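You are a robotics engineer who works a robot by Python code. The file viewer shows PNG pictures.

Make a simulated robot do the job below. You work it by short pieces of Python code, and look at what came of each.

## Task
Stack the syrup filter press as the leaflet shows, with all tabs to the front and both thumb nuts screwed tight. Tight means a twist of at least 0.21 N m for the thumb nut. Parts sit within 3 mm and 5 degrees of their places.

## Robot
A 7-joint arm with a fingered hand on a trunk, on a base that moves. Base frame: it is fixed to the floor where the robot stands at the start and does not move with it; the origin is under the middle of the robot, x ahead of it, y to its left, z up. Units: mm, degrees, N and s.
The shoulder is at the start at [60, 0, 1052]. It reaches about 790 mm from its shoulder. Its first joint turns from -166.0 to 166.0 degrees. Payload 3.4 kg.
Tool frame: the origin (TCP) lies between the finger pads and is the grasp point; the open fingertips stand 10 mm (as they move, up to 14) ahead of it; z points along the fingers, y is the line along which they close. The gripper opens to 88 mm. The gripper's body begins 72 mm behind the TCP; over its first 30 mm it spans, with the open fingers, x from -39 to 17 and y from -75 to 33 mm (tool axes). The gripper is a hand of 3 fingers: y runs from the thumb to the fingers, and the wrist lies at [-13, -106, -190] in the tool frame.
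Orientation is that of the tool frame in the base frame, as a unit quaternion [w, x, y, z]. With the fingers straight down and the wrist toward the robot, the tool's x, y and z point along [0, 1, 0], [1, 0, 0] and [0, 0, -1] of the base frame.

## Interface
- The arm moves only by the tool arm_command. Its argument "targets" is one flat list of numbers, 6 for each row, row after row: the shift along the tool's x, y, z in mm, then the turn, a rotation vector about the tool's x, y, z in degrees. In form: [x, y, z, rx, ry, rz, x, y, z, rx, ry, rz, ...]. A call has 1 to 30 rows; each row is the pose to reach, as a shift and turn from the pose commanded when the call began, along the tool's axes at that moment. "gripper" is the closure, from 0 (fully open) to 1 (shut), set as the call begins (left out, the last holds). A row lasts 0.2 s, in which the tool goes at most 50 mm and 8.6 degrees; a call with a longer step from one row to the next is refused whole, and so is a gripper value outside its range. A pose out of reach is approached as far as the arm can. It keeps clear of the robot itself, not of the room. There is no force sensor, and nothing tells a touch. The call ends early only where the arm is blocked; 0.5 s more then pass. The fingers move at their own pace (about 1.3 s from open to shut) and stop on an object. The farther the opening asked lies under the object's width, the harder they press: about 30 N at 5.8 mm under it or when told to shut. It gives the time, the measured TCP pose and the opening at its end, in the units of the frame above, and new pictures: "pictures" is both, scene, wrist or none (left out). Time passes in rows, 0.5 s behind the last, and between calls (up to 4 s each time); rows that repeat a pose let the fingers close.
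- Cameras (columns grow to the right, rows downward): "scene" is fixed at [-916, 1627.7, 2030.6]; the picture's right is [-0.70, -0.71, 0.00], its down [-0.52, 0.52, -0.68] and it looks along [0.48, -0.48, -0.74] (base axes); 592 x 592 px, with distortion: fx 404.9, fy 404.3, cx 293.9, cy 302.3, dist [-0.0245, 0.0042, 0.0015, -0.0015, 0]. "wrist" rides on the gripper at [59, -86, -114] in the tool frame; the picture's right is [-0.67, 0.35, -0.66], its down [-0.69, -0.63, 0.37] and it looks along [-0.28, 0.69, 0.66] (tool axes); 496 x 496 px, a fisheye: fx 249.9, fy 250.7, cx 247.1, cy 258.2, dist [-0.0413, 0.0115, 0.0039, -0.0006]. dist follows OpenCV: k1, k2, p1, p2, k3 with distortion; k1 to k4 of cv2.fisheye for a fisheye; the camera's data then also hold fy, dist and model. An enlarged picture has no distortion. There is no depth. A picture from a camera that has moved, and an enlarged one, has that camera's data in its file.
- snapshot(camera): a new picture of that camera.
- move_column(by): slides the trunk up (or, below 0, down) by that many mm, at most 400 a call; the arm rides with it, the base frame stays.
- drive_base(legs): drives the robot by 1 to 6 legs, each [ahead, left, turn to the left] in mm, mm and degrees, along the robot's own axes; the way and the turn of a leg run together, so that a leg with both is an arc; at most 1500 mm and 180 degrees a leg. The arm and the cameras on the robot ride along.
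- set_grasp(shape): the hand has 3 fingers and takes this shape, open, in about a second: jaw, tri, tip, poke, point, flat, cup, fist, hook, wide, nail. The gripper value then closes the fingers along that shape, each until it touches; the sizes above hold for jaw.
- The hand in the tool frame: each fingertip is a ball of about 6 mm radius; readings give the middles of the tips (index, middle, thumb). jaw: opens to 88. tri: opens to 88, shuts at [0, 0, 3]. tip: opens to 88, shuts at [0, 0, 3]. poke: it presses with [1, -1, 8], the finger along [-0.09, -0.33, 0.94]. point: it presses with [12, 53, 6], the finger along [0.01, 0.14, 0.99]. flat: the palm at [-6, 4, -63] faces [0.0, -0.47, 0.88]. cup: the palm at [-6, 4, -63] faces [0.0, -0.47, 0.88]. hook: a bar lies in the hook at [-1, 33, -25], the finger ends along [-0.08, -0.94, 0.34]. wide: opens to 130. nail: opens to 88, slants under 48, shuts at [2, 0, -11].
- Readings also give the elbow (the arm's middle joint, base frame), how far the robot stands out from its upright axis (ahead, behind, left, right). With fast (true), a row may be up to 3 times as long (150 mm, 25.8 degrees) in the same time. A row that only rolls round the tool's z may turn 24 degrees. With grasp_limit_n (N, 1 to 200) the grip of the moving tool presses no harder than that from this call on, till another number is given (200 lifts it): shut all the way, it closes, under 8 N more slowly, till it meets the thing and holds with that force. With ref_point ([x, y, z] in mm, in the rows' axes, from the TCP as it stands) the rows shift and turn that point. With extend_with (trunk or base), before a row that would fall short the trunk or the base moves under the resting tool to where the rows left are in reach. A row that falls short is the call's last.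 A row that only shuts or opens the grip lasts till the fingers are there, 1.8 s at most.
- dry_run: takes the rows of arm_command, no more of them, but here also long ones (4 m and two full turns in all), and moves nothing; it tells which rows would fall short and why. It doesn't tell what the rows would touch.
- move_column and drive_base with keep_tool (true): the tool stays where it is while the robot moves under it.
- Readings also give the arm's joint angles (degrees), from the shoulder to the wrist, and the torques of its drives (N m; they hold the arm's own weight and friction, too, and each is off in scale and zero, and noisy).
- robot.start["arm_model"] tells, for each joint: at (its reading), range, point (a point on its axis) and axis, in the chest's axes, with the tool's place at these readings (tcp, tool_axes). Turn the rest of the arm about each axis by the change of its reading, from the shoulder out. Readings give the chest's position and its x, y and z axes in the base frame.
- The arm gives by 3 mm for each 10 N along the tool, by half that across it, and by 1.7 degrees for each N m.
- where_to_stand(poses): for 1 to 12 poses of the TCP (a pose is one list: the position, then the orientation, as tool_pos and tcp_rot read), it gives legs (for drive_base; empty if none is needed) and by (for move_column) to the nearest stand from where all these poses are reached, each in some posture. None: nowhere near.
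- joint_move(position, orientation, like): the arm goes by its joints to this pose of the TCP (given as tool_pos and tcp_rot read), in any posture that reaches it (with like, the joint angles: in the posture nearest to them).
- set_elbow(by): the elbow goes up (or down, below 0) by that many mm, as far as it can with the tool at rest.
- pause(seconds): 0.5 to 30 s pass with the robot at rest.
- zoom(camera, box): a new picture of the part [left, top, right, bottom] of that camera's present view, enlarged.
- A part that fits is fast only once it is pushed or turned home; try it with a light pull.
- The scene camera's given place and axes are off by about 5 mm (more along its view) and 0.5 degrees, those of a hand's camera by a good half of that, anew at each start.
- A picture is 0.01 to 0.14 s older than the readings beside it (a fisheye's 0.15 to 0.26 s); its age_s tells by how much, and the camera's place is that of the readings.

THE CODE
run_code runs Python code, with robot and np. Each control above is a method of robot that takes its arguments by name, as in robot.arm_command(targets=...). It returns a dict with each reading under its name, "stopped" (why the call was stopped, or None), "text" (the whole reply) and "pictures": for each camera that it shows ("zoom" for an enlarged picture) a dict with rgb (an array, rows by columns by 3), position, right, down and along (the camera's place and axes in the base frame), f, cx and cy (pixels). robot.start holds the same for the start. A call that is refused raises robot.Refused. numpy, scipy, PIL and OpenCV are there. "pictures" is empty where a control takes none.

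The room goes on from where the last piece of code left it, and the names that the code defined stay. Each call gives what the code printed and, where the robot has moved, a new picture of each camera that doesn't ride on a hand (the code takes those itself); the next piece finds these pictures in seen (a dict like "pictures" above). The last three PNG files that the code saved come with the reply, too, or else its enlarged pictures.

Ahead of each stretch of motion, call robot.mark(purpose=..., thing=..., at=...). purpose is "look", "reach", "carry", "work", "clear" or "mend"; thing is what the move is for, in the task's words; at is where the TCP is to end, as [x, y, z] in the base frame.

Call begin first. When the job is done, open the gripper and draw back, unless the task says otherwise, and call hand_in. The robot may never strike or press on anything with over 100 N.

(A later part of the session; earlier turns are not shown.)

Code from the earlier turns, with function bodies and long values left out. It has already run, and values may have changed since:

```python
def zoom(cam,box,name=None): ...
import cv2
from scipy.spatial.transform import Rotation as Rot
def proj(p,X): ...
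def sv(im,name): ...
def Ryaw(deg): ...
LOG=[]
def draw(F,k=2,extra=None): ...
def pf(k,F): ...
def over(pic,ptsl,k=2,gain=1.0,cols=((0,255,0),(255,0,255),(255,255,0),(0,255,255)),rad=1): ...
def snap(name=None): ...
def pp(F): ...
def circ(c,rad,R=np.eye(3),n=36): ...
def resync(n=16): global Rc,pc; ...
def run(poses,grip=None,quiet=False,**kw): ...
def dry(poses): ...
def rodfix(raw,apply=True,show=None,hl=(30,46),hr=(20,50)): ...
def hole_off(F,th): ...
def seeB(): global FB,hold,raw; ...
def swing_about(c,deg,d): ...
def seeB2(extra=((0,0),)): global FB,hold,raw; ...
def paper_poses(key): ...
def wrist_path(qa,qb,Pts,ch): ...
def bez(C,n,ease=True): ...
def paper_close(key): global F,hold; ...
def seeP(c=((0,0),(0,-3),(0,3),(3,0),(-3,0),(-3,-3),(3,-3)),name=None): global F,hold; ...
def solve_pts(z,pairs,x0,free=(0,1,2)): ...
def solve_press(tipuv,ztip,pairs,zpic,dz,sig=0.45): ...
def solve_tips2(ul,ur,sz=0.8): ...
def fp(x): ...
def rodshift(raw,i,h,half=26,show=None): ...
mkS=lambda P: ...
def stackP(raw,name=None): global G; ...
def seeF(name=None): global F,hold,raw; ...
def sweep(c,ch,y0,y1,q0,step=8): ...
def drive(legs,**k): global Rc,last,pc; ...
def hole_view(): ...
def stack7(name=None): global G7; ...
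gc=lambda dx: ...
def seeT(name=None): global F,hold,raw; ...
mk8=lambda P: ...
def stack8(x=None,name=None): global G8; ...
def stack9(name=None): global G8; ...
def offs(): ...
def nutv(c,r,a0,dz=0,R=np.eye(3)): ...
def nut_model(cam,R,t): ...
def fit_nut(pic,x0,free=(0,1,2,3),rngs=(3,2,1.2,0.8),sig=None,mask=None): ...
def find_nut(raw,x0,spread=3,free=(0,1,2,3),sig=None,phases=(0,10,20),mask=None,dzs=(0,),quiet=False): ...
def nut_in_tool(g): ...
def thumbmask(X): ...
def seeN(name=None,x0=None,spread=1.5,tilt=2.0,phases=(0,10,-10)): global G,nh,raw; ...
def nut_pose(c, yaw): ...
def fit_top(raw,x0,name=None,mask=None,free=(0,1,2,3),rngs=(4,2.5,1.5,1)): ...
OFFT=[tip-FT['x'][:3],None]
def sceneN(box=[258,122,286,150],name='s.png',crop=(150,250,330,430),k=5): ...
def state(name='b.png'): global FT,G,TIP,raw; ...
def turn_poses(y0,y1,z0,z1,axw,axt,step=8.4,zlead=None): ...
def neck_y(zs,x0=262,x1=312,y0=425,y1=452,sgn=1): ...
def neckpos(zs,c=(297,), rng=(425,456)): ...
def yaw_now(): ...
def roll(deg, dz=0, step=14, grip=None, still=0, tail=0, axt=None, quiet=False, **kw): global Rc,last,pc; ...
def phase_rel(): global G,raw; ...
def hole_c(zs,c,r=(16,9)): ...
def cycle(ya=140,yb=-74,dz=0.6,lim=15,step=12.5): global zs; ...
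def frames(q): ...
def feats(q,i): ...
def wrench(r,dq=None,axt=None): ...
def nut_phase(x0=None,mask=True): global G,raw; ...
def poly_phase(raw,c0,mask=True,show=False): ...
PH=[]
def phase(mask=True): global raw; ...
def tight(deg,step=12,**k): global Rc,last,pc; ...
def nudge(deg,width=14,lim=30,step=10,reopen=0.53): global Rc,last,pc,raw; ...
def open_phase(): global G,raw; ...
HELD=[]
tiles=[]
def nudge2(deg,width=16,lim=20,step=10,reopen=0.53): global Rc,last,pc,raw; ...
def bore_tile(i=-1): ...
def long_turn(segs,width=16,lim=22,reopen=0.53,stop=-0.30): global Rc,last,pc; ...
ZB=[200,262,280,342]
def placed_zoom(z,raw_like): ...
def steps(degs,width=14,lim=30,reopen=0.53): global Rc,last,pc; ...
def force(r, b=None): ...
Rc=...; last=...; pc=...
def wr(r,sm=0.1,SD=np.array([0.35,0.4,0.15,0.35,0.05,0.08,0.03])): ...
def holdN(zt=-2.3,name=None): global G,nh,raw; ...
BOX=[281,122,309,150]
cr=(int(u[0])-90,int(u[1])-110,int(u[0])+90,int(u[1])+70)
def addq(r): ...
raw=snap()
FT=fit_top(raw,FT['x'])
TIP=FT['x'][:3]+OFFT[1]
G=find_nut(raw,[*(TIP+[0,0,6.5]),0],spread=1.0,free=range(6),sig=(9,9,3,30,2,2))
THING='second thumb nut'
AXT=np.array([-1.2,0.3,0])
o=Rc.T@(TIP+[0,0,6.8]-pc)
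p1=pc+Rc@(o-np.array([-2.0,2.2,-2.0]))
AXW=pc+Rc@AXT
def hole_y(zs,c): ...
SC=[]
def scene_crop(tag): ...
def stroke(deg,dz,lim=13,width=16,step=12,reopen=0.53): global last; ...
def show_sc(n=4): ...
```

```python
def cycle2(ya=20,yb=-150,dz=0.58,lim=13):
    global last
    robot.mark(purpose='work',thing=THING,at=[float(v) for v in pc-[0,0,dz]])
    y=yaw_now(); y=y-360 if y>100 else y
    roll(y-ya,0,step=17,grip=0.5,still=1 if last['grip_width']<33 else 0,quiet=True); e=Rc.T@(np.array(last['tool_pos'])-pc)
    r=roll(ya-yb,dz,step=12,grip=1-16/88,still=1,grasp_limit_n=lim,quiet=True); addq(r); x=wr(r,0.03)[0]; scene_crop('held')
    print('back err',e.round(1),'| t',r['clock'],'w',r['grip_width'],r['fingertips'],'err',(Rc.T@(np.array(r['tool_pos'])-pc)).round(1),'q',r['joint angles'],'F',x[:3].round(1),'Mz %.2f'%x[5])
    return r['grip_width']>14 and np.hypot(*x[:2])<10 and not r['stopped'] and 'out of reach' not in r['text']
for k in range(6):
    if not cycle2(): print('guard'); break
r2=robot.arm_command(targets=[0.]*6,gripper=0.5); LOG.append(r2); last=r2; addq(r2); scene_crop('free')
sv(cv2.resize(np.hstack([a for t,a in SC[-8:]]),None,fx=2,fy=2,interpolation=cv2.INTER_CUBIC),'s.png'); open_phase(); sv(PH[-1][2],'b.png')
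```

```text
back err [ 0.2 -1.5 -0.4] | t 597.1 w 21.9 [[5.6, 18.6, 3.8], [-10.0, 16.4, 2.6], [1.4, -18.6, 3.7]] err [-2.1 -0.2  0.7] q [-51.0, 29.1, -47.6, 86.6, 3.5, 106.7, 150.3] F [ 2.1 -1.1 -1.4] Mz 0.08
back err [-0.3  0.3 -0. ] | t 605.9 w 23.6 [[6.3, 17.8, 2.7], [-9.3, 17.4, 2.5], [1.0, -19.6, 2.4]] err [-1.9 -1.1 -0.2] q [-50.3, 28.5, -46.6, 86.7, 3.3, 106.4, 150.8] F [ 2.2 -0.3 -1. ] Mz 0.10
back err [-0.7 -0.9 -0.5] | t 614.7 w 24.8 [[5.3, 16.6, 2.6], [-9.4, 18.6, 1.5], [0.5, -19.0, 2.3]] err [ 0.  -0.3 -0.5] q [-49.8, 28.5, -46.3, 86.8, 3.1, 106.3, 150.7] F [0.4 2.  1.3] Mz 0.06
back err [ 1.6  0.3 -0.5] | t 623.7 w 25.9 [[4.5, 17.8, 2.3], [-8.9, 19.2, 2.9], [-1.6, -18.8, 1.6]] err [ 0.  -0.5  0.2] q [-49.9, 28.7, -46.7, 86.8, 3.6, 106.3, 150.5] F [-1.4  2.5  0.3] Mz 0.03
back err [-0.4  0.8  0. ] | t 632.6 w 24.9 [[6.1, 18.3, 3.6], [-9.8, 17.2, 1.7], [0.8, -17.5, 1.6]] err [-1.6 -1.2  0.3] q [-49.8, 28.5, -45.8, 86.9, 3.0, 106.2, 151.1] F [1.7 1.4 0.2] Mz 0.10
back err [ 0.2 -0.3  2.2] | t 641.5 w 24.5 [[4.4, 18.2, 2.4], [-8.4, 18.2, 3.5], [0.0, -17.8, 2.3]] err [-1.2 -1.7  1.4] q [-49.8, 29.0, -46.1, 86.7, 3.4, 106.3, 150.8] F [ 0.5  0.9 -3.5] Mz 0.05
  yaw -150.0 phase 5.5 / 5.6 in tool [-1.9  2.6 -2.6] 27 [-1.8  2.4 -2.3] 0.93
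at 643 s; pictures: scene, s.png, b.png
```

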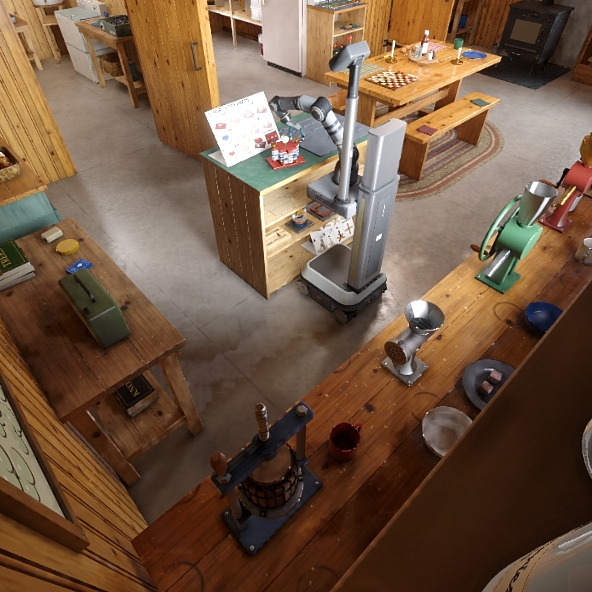

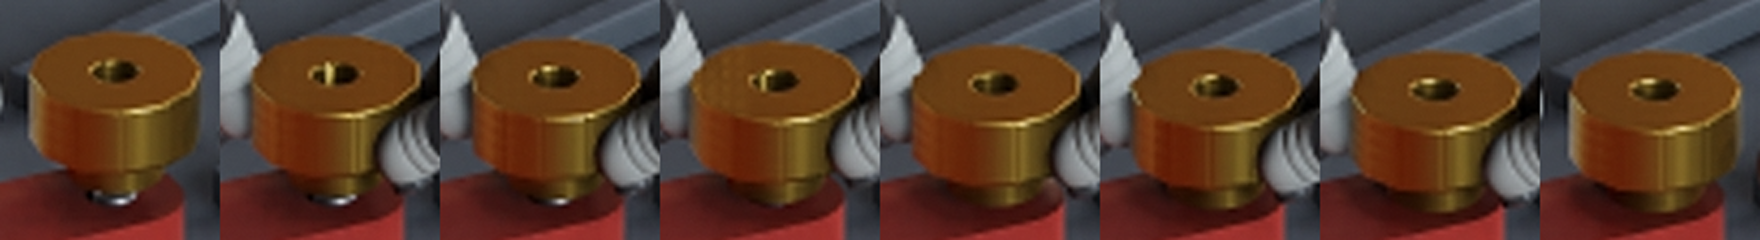

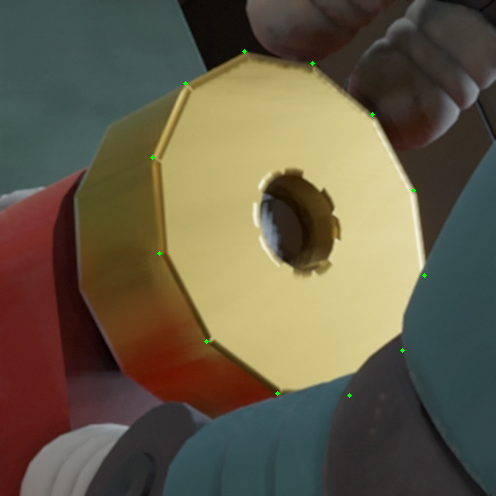

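```python
def bore_tile(i=-1,ds=(1,2,3)):
    pic=PH[i][3]; c0=G['x'][:3]; best=None
    for ph in (-3,0,3):
        g=fit_nut(pic,[*c0,PH[i][1]+ph],free=(0,1,2,3))
        if best is None or g['n']-60*g['rms']>best['n']-60*best['rms']: best=g
    c=best['x'][:3]; pf('n',best); u=proj(pic,c)[0].round().astype(int)
    big=over(pic,[proj(pic,circ(c,4.6))]+[proj(pic,circ(c-[0,0,d],2.85)) for d in ds],k=4,gain=1.6,rad=1)
    tiles.append(big[(u[1]-60)*4:(u[1]+60)*4,(u[0]-60)*4:(u[0]+60)*4]); sv(np.hstack(tiles[-2:]),'c.png')
bore_tile(); FT=fit_top(raw,FT['x']); print(G['x'][2]-FT['x'][2]); zs=sceneN(BOX,crop=cr)
```

```text
n [645.37  96.58 981.96   6.02   0.     0.  ] n 28 rms 0.22 bias 0.00
plate [670.79 161.99 964.59 -19.77   0.     0.  ] n 65 rms 0.17 bias 0.12
18.975605888163727
at 643 s; pictures: c.png, s.png
```

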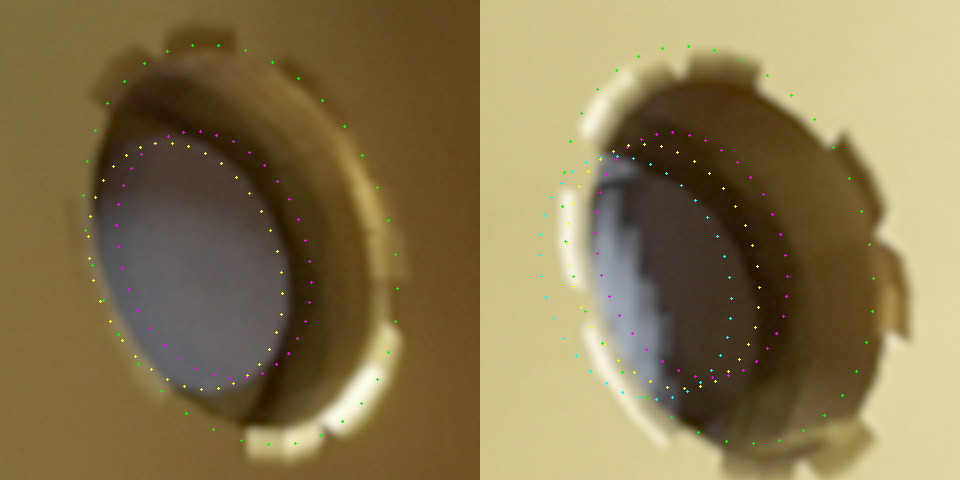

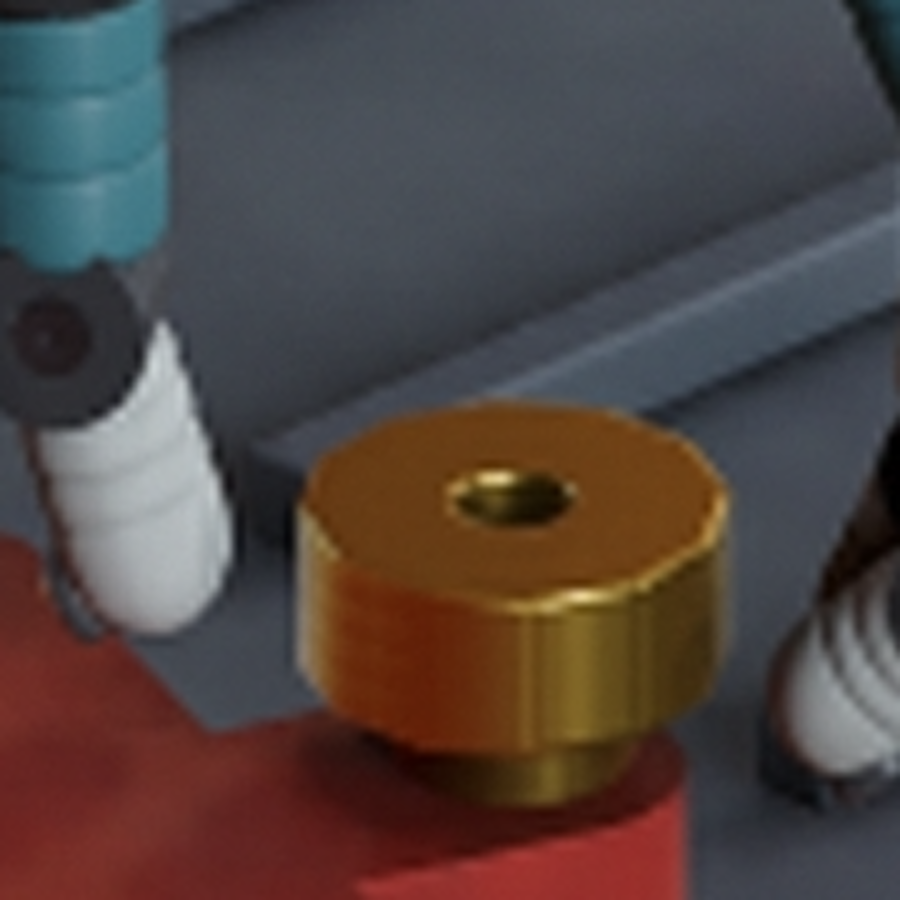

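```python
def steps2(degs,width=14,lim=18,reopen=0.5,dz=0.0035,stop=0.26,first=None):
    global pc,Rc,last
    rs=[]
    for i,deg in enumerate(degs):
        n=int(np.ceil(deg/11)); s=np.r_[[0]*(i==0),np.arange(1,n+1)/n]; kw=dict(gripper=1-width/88,grasp_limit_n=lim) if i==0 else {}
        r=robot.arm_command(targets=[float(v) for u in s for v in (0,0,dz*deg*u,0,0,deg*u)],ref_point=[float(v) for v in AXT],**kw); LOG.append(r); rs.append(r); addq(r)
        a=pc+Rc@(AXT+[0,0,dz*deg]); Rc=Rc@Rot.from_euler('z',deg,degrees=True).as_matrix(); pc=a-Rc@AXT; r['cmd']=(pc.copy(),Rc.copy())
        r['z']=robot.zoom(camera='wrist',box=ZB)['pictures']['zoom']; x=wr(r,0.03)[0]
        T=np.array(r['fingertips'])
        if r['stopped'] or 'out of reach' in r['text'] or r['grip_width']<14.5 or abs(T[2,0])>7 or T[0,0]>12 or np.hypot(*x[:2])>11: print('guard'); break
        if x[5]>stop: print('twist reached'); break
    r2=robot.arm_command(targets=[0.]*6,gripper=reopen); LOG.append(r2); last=r2; addq(r2); r2['cmd']=(pc.copy(),Rc.copy()); r2['z']=robot.zoom(camera='wrist',box=ZB)['pictures']['zoom']
    if rs[-1]['stopped'] or 'out of reach' in rs[-1]['text']: print('SHORT',rs[-1]['text']); resync()
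    for r in rs+[r2]:
        x,s_,e=wr(r,0.03); p,R=r['cmd']
        print('t',r['clock'],'yaw %.0f'%np.degrees(np.arctan2(R[1,1],R[0,1])),'w',r['grip_width'],r['fingertips'],'F',x[:3].round(1),'Mz %.2f (%.1f)'%(x[5],e))
    Z_=[np.asarray(r['z']['rgb'])[30:400,40:410] for r in rs+[r2]]
    while len(Z_)%4: Z_.append(np.zeros_like(Z_[0]))
    sv(np.vstack([np.hstack(Z_[k:k+4]) for k in range(0,len(Z_),4)]),'b.png')
    return rs+[r2]
robot.mark(purpose='work',thing=THING,at=[float(v) for v in pc])
roll(-170,0,step=17,quiet=True)
RS4=steps2([110,20,20,20],lim=15); open_phase(); zs=sceneN(BOX,crop=cr)
```

```text
t 649.3 yaw -90 w 23.0 [[4.7, 17.2, 3.1], [-9.3, 18.2, 2.7], [0.3, -19.5, 2.0]] F [-0.3 -0.2 -1.4] Mz 0.07 (1.7)
t 650.4 yaw -110 w 23.0 [[4.7, 17.2, 3.1], [-9.3, 18.2, 2.7], [0.6, -18.2, 1.6]] F [ 0.2 -0.6  0.6] Mz -0.03 (1.7)
t 651.4 yaw -130 w 23.0 [[4.7, 17.2, 3.1], [-9.3, 18.2, 2.7], [0.6, -18.2, 1.6]] F [-0.1  0.5  1.1] Mz 0.04 (0.7)
t 652.5 yaw -150 w 23.0 [[4.7, 17.2, 3.1], [-8.9, 16.8, 3.0], [1.0, -18.8, 2.3]] F [-1.8  2.1  1.1] Mz 0.04 (1.4)
t 654.0 yaw -150 w 43.8 [[4.6, 28.2, 3.3], [-9.3, 28.7, 3.0], [0.1, -28.9, 3.8]] F [ 0.1  0.1 -0.1] Mz 0.02 (0.6)
  yaw -150.0 phase 17.6 / 17.5 in tool [-1.9  2.6 -2.9] 31 [-2.5  3.3 -1.9] 0.98
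at 654 s; pictures: scene, b.png, s.png
```

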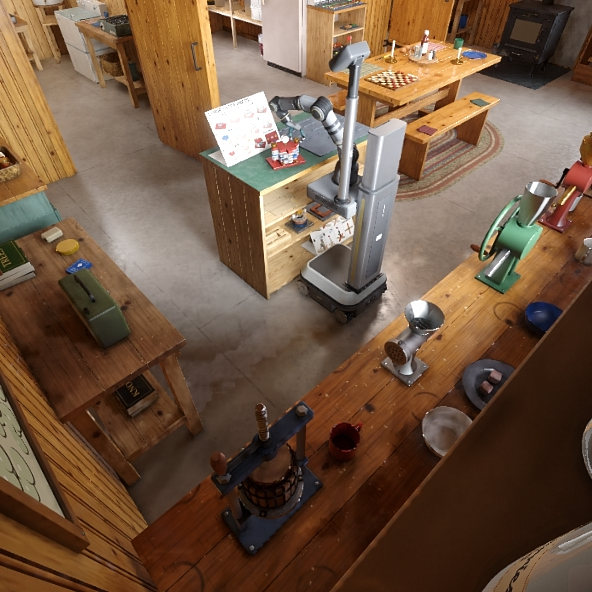

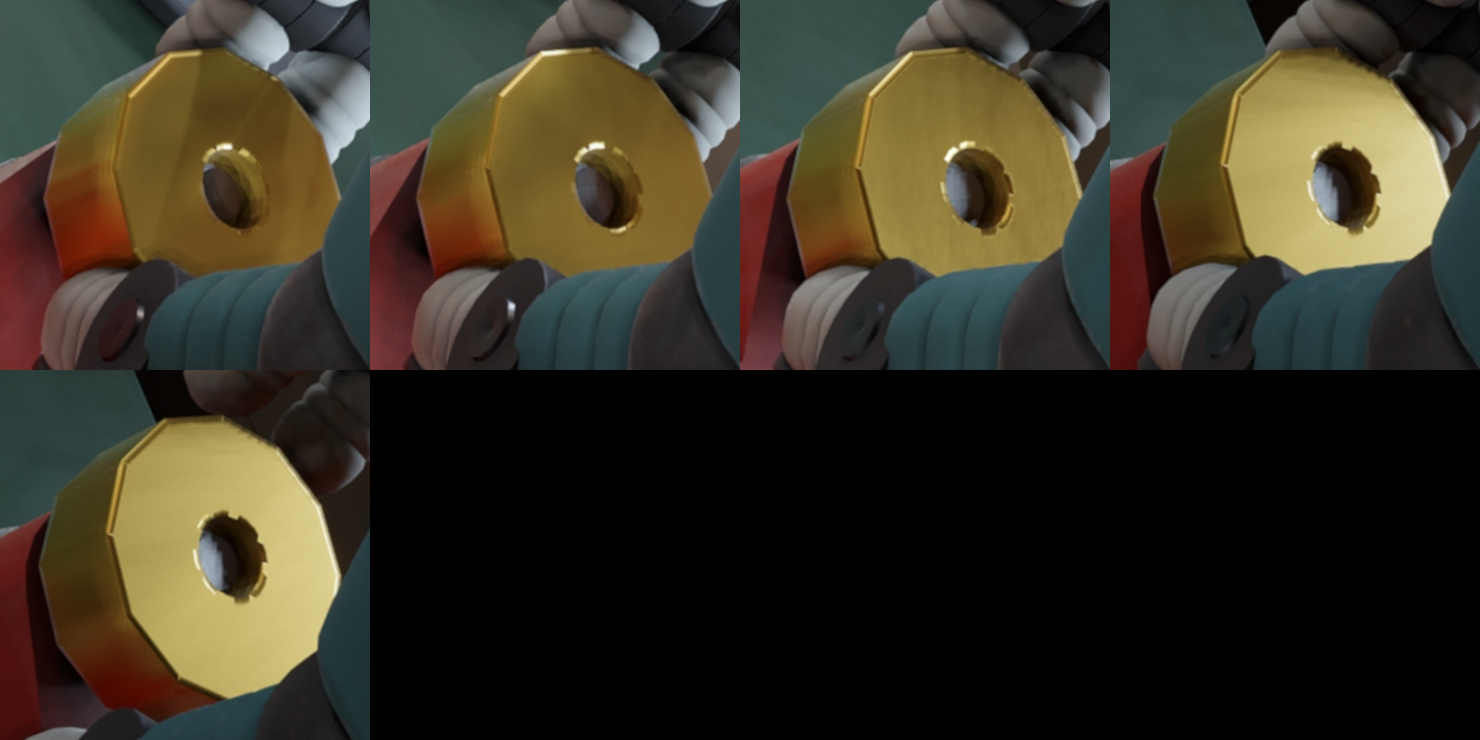

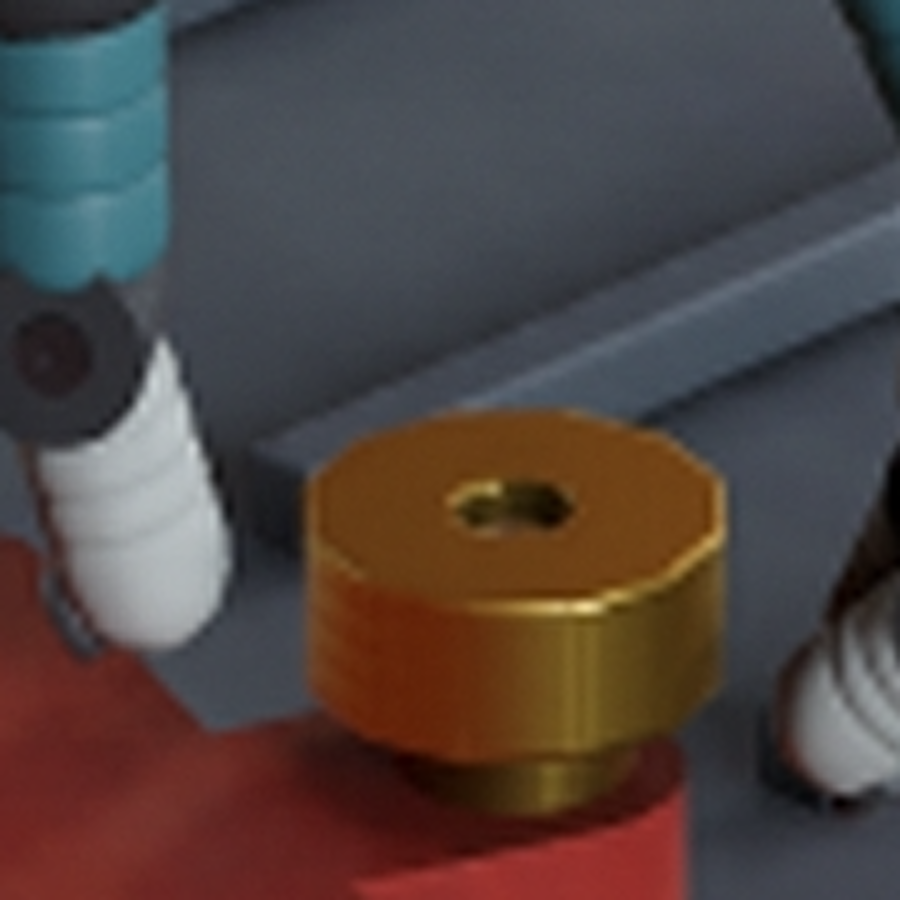

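```python
robot.mark(purpose='work',thing=THING,at=[float(v) for v in pc])
roll(-170,0,step=17,quiet=True)
RS5=steps2([16]+[11]*14,lim=20,dz=0.002,stop=0.27); open_phase(); zs=sceneN(BOX,crop=cr)
```

```text
t 658.6 yaw 4 w 21.0 [[6.6, 16.8, 3.9], [-8.4, 16.7, 3.0], [0.5, -17.8, 1.7]] F [-3.5 -2.3 -2.4] Mz 0.07 (2.6)
t 659.6 yaw -7 w 20.7 [[6.6, 16.8, 3.9], [-8.4, 16.7, 3.0], [0.5, -17.8, 1.7]] F [-2.8 -2.2 -4.1] Mz 0.07 (2.3)
t 660.3 yaw -18 w 20.9 [[5.4, 15.9, 4.6], [-8.4, 16.7, 3.0], [1.9, -18.6, 2.6]] F [-1.6 -1.5 -4.3] Mz 0.09 (2.1)
t 661.2 yaw -29 w 20.9 [[5.4, 15.9, 4.6], [-8.4, 16.7, 3.0], [1.9, -18.6, 2.6]] F [-0.7 -0.2 -3.5] Mz 0.08 (2.0)
t 661.9 yaw -40 w 20.5 [[5.4, 15.9, 4.6], [-8.4, 16.7, 3.0], [-0.1, -18.1, 2.9]] F [-3.4 -1.2 -4.4] Mz 0.10 (2.0)
t 662.6 yaw -51 w 20.5 [[5.4, 15.9, 4.6], [-8.4, 16.7, 3.0], [-0.1, -18.1, 2.9]] F [-4.5 -0.3 -2. ] Mz 0.08 (2.1)
t 663.5 yaw -62 w 20.5 [[5.4, 15.9, 4.6], [-8.4, 16.7, 3.0], [-0.1, -18.1, 2.9]] F [-3.1 -0.8 -2.1] Mz 0.07 (2.1)
t 664.1 yaw -73 w 20.5 [[5.4, 15.9, 4.6], [-8.4, 16.7, 3.0], [-0.1, -18.1, 2.9]] F [-4.4 -0.5 -2.9] Mz 0.07 (1.7)
t 664.8 yaw -84 w 20.4 [[5.4, 15.9, 4.6], [-8.4, 16.7, 3.0], [1.1, -18.0, 1.7]] F [-3.6  0.  -2.1] Mz 0.04 (1.3)
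t 665.4 yaw -95 w 20.4 [[5.4, 15.9, 4.6], [-8.4, 16.7, 3.0], [1.1, -18.0, 1.7]] F [-2.2 -1.  -2.2] Mz 0.06 (1.3)
t 666.0 yaw -106 w 20.6 [[5.8, 16.2, 3.3], [-8.4, 16.7, 3.0], [0.4, -18.1, 2.3]] F [-0.7 -0.9 -2. ] Mz 0.08 (1.9)
t 666.6 yaw -117 w 20.6 [[5.8, 16.2, 3.3], [-8.4, 16.7, 3.0], [0.4, -18.1, 2.3]] F [-0.4 -1.5 -3. ] Mz 0.09 (2.1)
t 667.2 yaw -128 w 20.6 [[5.8, 16.2, 3.3], [-8.3, 18.3, 3.2], [0.4, -18.1, 2.3]] F [-1.6 -1.9 -3.1] Mz 0.01 (1.6)
t 667.9 yaw -139 w 20.6 [[5.8, 16.2, 3.3], [-8.3, 18.3, 3.2], [0.4, -18.1, 2.3]] F [-2.5  0.2 -2.8] Mz 0.05 (1.9)
t 668.5 yaw -150 w 20.6 [[5.8, 16.2, 3.3], [-8.3, 18.3, 3.2], [0.4, -18.1, 2.3]] F [-2.6 -2.3 -6.1] Mz 0.07 (2.9)
t 669.8 yaw -150 w 43.1 [[5.5, 29.3, 4.1], [-8.9, 28.3, 4.4], [0.2, -29.2, 3.1]] F [0.2 0.3 1. ] Mz -0.02 (0.3)
  yaw -150.0 phase 27.1 / 27.7 in tool [-2.3  3.8 -0.7] 26 [-2.8  4.6  0.3] 0.97
at 670 s; pictures: scene, b.png, s.png
```

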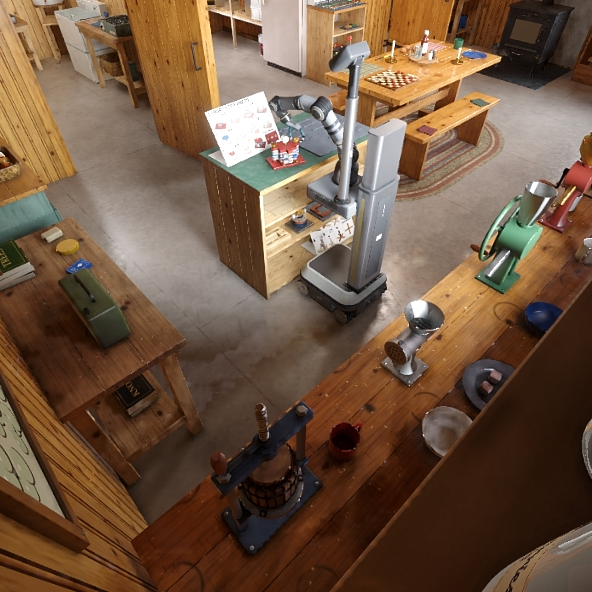

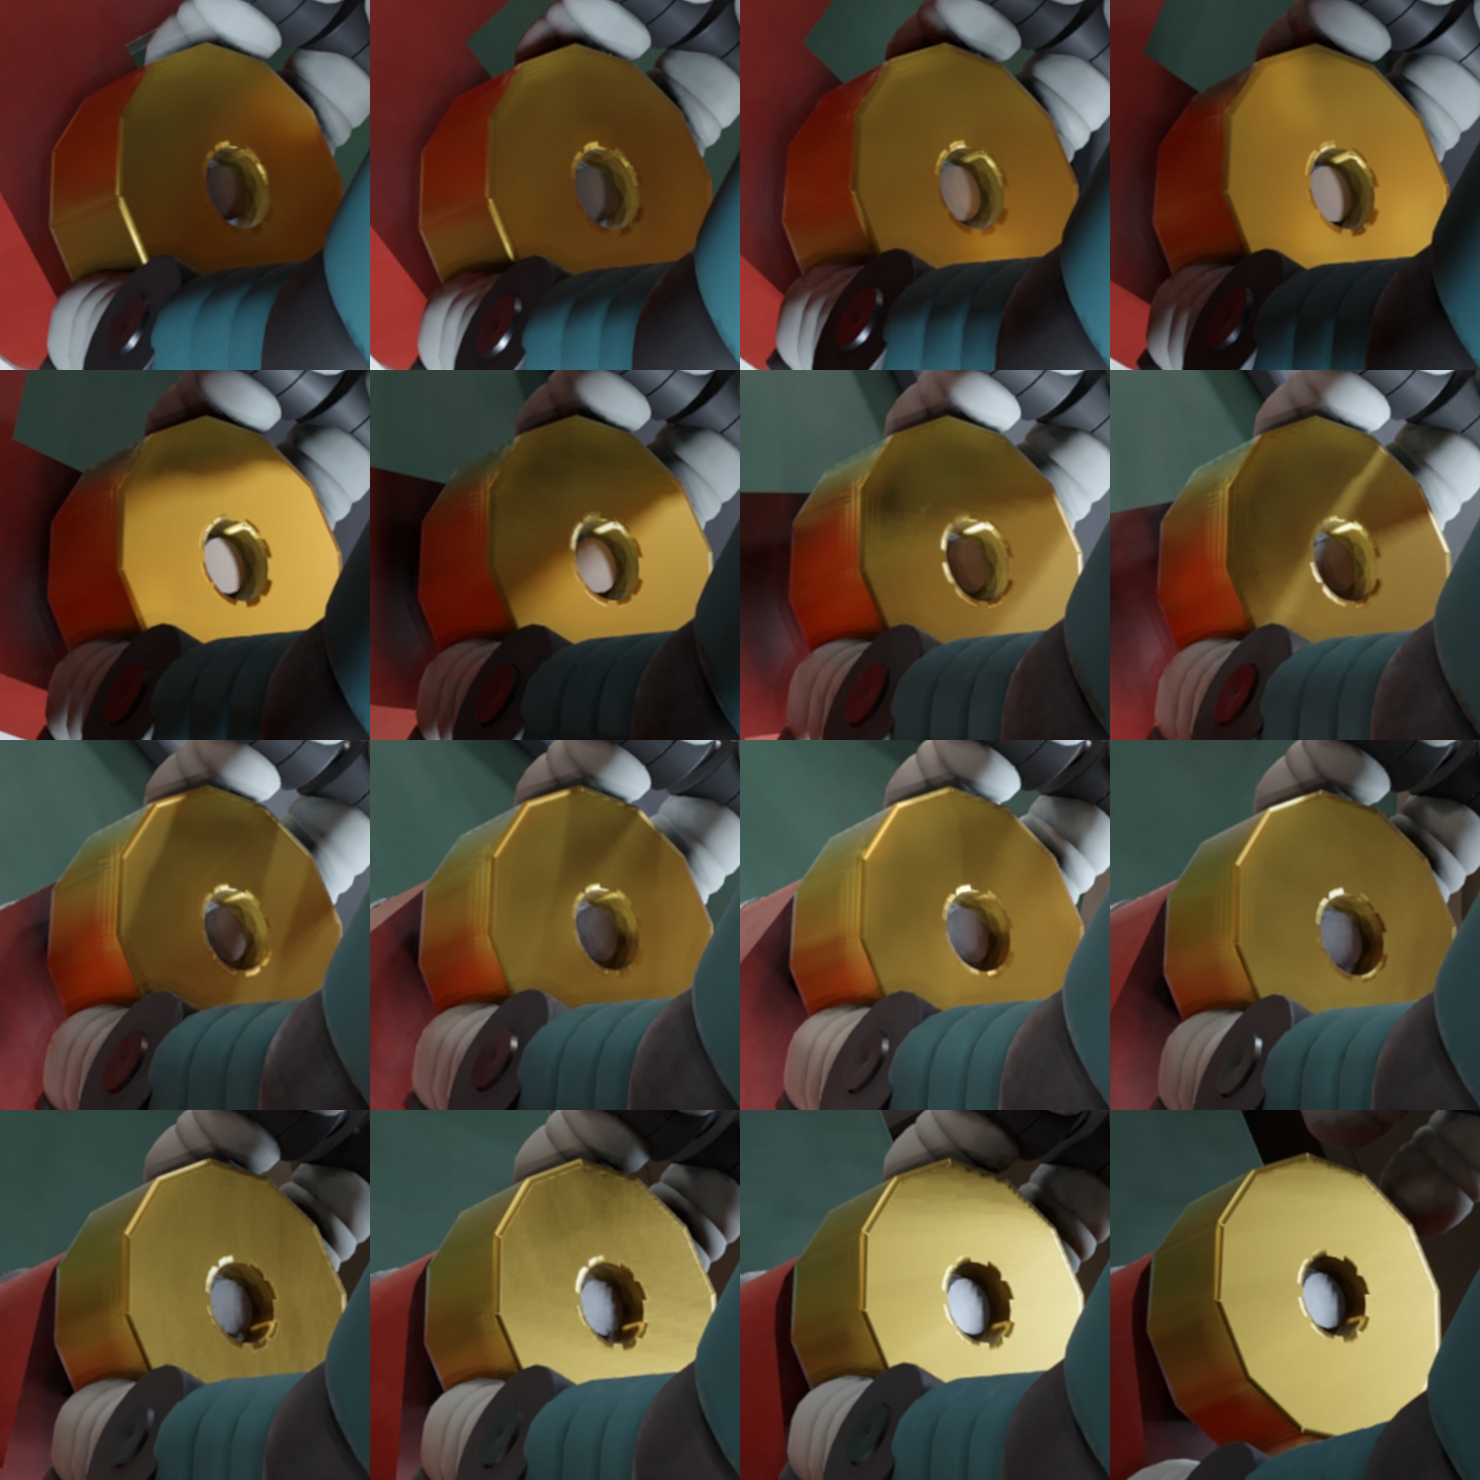

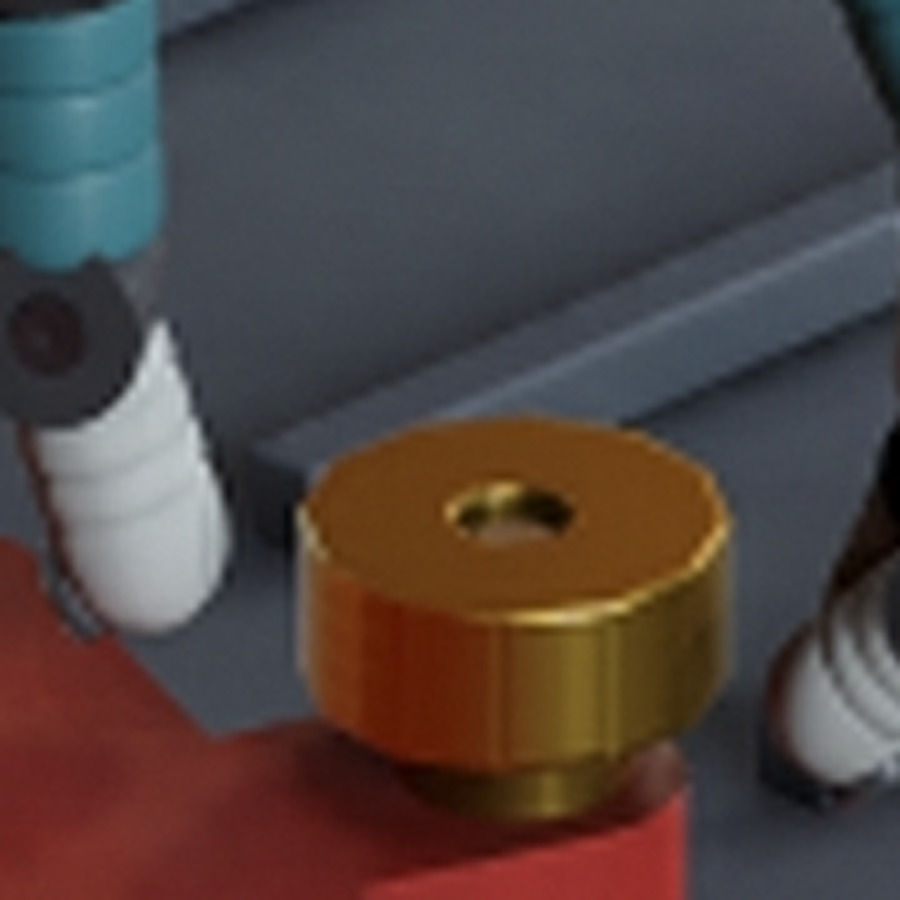

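```python
robot.mark(purpose='work',thing=THING,at=[float(v) for v in pc])
roll(-150,0.3,step=17,quiet=True)
RS6=steps2([8]*15,lim=22,dz=0.001,stop=0.27); open_phase(); zs=sceneN(BOX,crop=cr)
```

```text
t 674.0 yaw -8 w 19.9 [[6.9, 16.8, 3.9], [-9.1, 16.5, 3.0], [-1.0, -18.8, 1.5]] F [-0.9 -1.3 -3.4] Mz 0.07 (2.2)
t 674.7 yaw -16 w 20.0 [[7.3, 15.4, 2.8], [-9.1, 16.5, 3.0], [-2.5, -18.3, 1.6]] F [ 1.2  1.6 -3.9] Mz 0.09 (2.7)
t 675.4 yaw -24 w 19.7 [[6.7, 17.1, 4.5], [-9.1, 16.5, 3.0], [0.7, -19.6, 2.2]] F [ 2.1 -0.1 -3.4] Mz 0.08 (2.5)
t 676.4 yaw -32 w 19.9 [[5.6, 16.7, 2.8], [-9.8, 15.9, 3.0], [2.3, -19.7, 1.3]] F [-1.5 -1.6 -2.9] Mz 0.12 (1.7)
t 677.3 yaw -40 w 20.1 [[5.0, 15.7, 3.1], [-9.8, 15.9, 3.0], [-0.3, -18.8, 2.1]] F [-4.  -1.2 -2.9] Mz 0.14 (1.0)
t 678.0 yaw -48 w 20.3 [[5.0, 15.7, 3.1], [-9.8, 15.9, 3.0], [-0.3, -18.8, 2.1]] F [-5.7 -0.6 -4.1] Mz 0.15 (3.0)
t 678.6 yaw -56 w 20.3 [[5.0, 15.7, 3.1], [-9.8, 15.9, 3.0], [-1.0, -18.8, 2.3]] F [-4.1 -0.4 -1.6] Mz 0.11 (2.0)
t 679.3 yaw -64 w 20.3 [[5.0, 15.7, 3.1], [-9.8, 17.2, 3.8], [-1.0, -18.8, 2.3]] F [-5.1 -0.5 -2. ] Mz 0.13 (2.6)
t 679.9 yaw -72 w 20.3 [[3.7, 15.5, 3.5], [-9.8, 17.2, 3.8], [-2.2, -18.5, 1.6]] F [-4.2 -0.6 -1.9] Mz 0.20 (0.8)
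t 680.6 yaw -80 w 20.3 [[3.7, 15.5, 3.5], [-9.8, 17.2, 3.8], [-0.4, -19.3, 1.7]] F [-3.9 -0.8 -2.6] Mz 0.16 (1.4)
t 681.6 yaw -88 w 20.3 [[4.8, 15.7, 2.9], [-9.8, 17.2, 3.8], [0.0, -19.6, 2.1]] F [-3.5 -1.2 -0.4] Mz 0.17 (2.6)
t 682.8 yaw -96 w 20.2 [[4.8, 15.7, 2.9], [-8.9, 17.5, 3.3], [-0.5, -19.0, 1.9]] F [-5.3 -0.   0.2] Mz 0.13 (1.2)
t 683.8 yaw -104 w 19.9 [[4.8, 15.7, 2.9], [-10.4, 17.2, 3.5], [-1.1, -17.6, 2.2]] F [-4.4 -1.4 -2.3] Mz 0.22 (2.2)
t 684.8 yaw -112 w 19.7 [[4.8, 15.7, 2.9], [-10.4, 17.2, 3.5], [-0.1, -18.3, 1.3]] F [-3.6 -1.4 -2.9] Mz 0.24 (1.9)
t 685.7 yaw -120 w 19.7 [[4.8, 15.7, 2.9], [-10.4, 17.2, 3.5], [-0.1, -18.3, 1.3]] F [-4.9 -1.3 -3.2] Mz 0.26 (2.9)
t 687.4 yaw -120 w 43.8 [[5.2, 29.2, 4.3], [-9.5, 27.9, 3.3], [-0.3, -28.9, 3.1]] F [0.1 0.1 0.3] Mz -0.02 (0.3)
  yaw -120.0 phase 23.2 / 28.3 in tool [-1.3  2.3 -3.7] 40 [-1.8  3.2 -2.5] 0.91
at 694 s; pictures: scene, b.png, s.png
```

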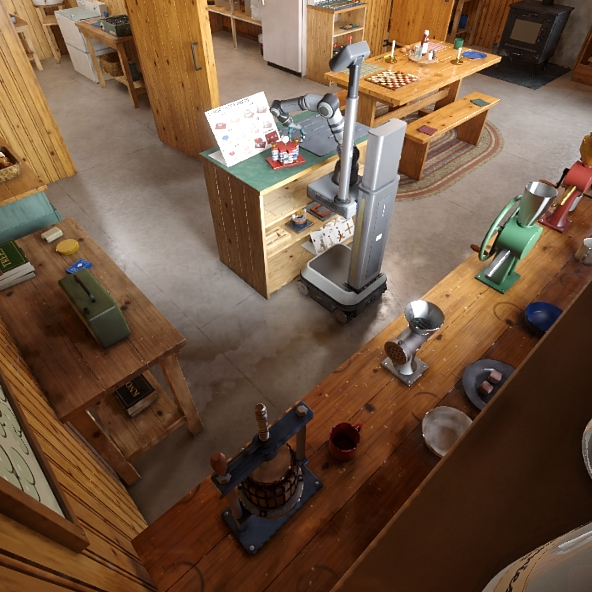

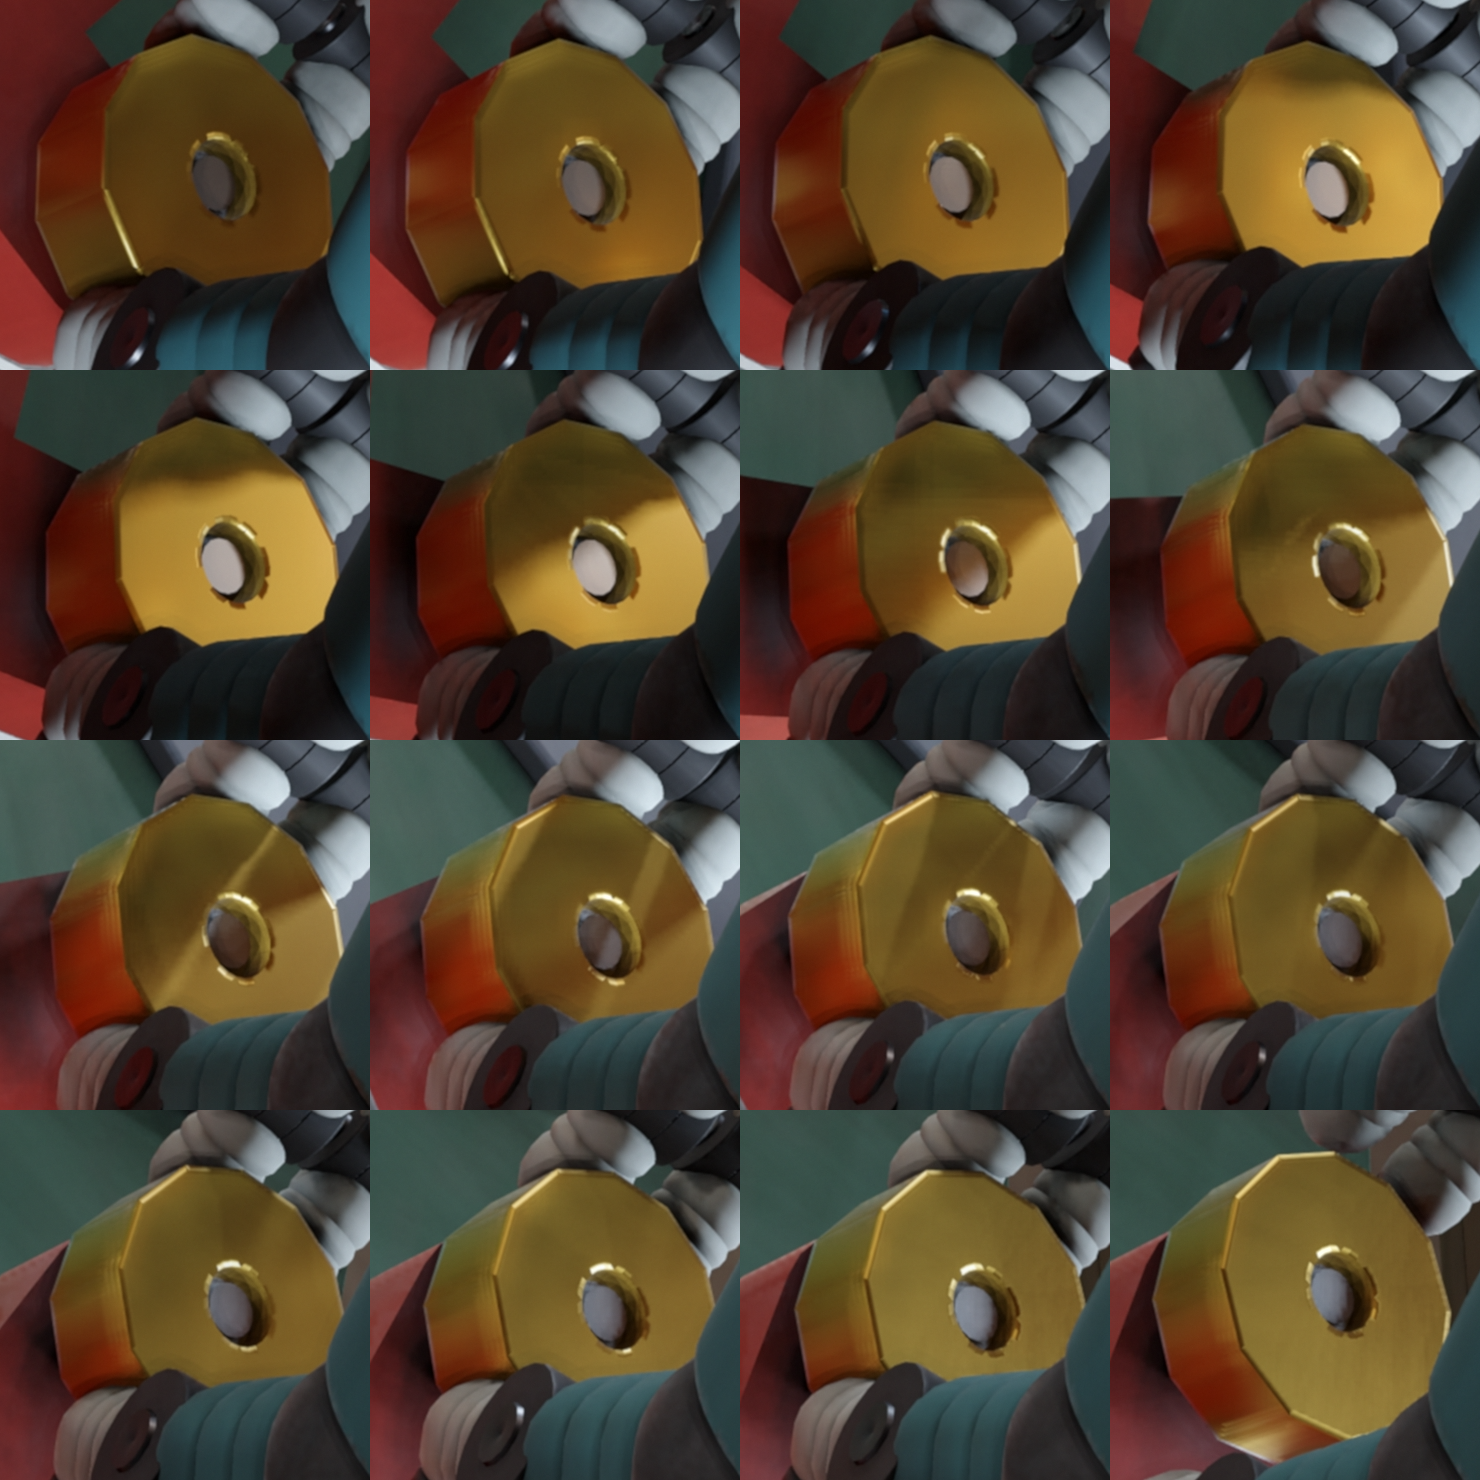

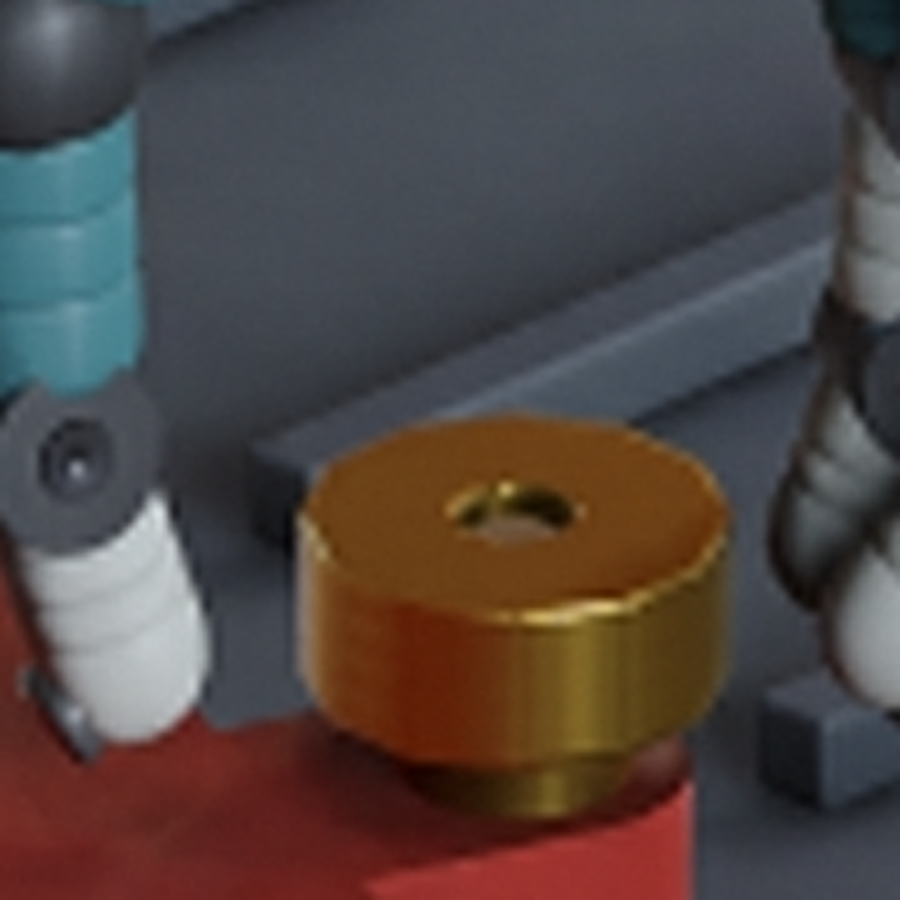

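```python
zn=robot.zoom(camera='wrist',box=ZB)['pictures']['zoom']
sv(np.hstack([RS6[-2]['z']['rgb'],RS6[-1]['z']['rgb'],zn['rgb']]),'b.png'); open_phase(); sv(np.hstack([PH[-3][2],PH[-2][2],PH[-1][2]]),'c.png')
for r in RS6: print(r['z'].get('age_s'),end=' ')
```

```text
yaw -120.0 phase 2.7 / 13.6 in tool [-0.3  2.7 -3.9] 48 [-0.6  3.8 -2.7] 0.94
0.16 0.158 0.19 0.17 0.185 0.184 0.182 0.181 0.179 0.167 0.185 0.172 0.17 0.168 0.182 0.165
at 702 s; pictures: b.png, c.png
```

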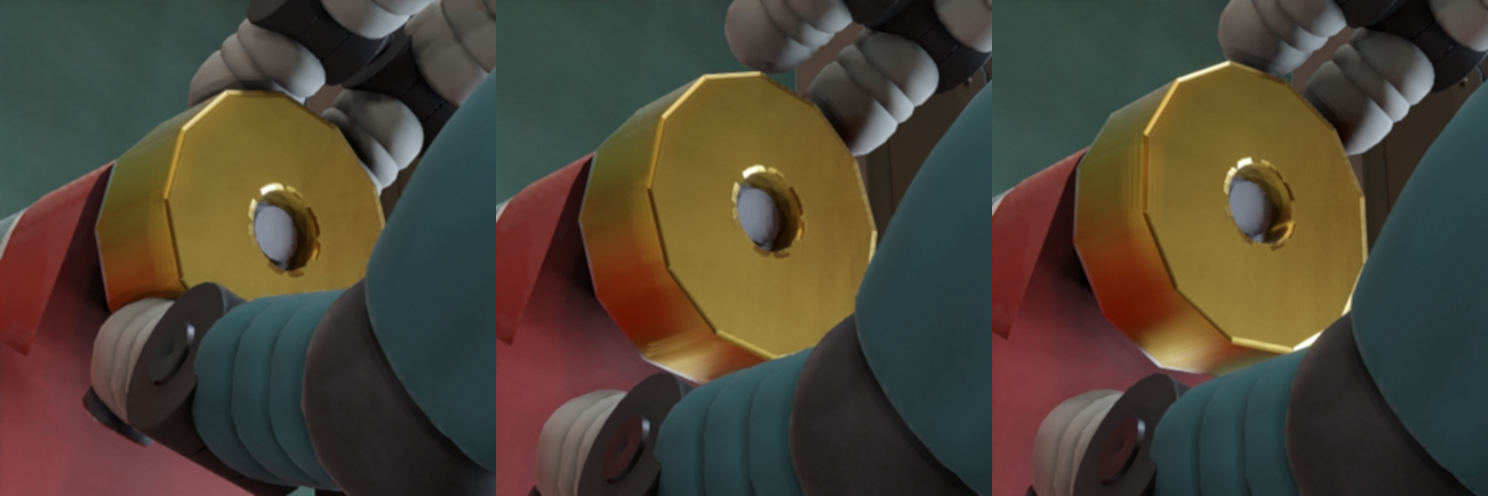

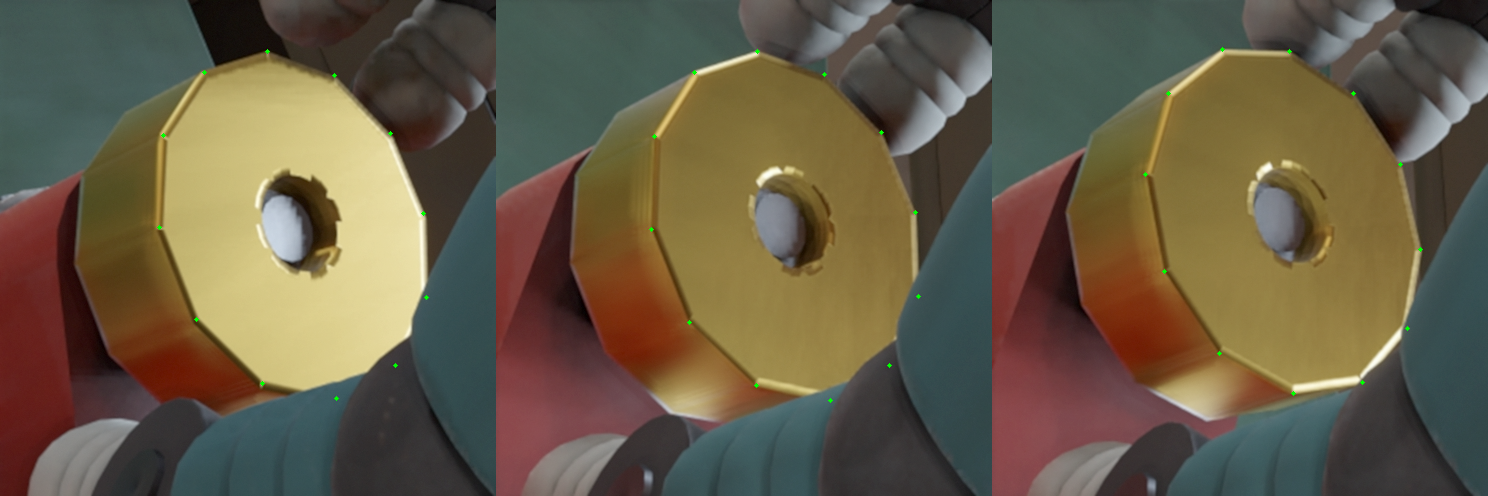

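```python
W=[]
for k in range(8):
    r=robot.pause(seconds=2.5); z=robot.zoom(camera='wrist',box=ZB)['pictures']['zoom']; W.append((r['clock'],r['tool_pos'],np.asarray(z['rgb'])))
print([(w[0],w[1]) for w in W])
Z_=[w[2][10:420,40:410] for w in W]; sv(np.vstack([np.hstack(Z_[:4]),np.hstack(Z_[4:])]),'b.png')
z=zoom('scene',[266,122,310,166],'s.png')
```

```text
[(709.1, [649.9, 98.4, 980.0]), (711.9, [649.9, 98.4, 980.0]), (714.7, [649.9, 98.4, 980.0]), (717.4, [649.9, 98.4, 980.0]), (720.2, [649.9, 98.4, 980.0]), (723.0, [649.9, 98.4, 980.0]), (725.7, [649.9, 98.4, 980.0]), (728.5, [649.9, 98.4, 980.0])]
at 730 s; pictures: scene, b.png, s.png
```

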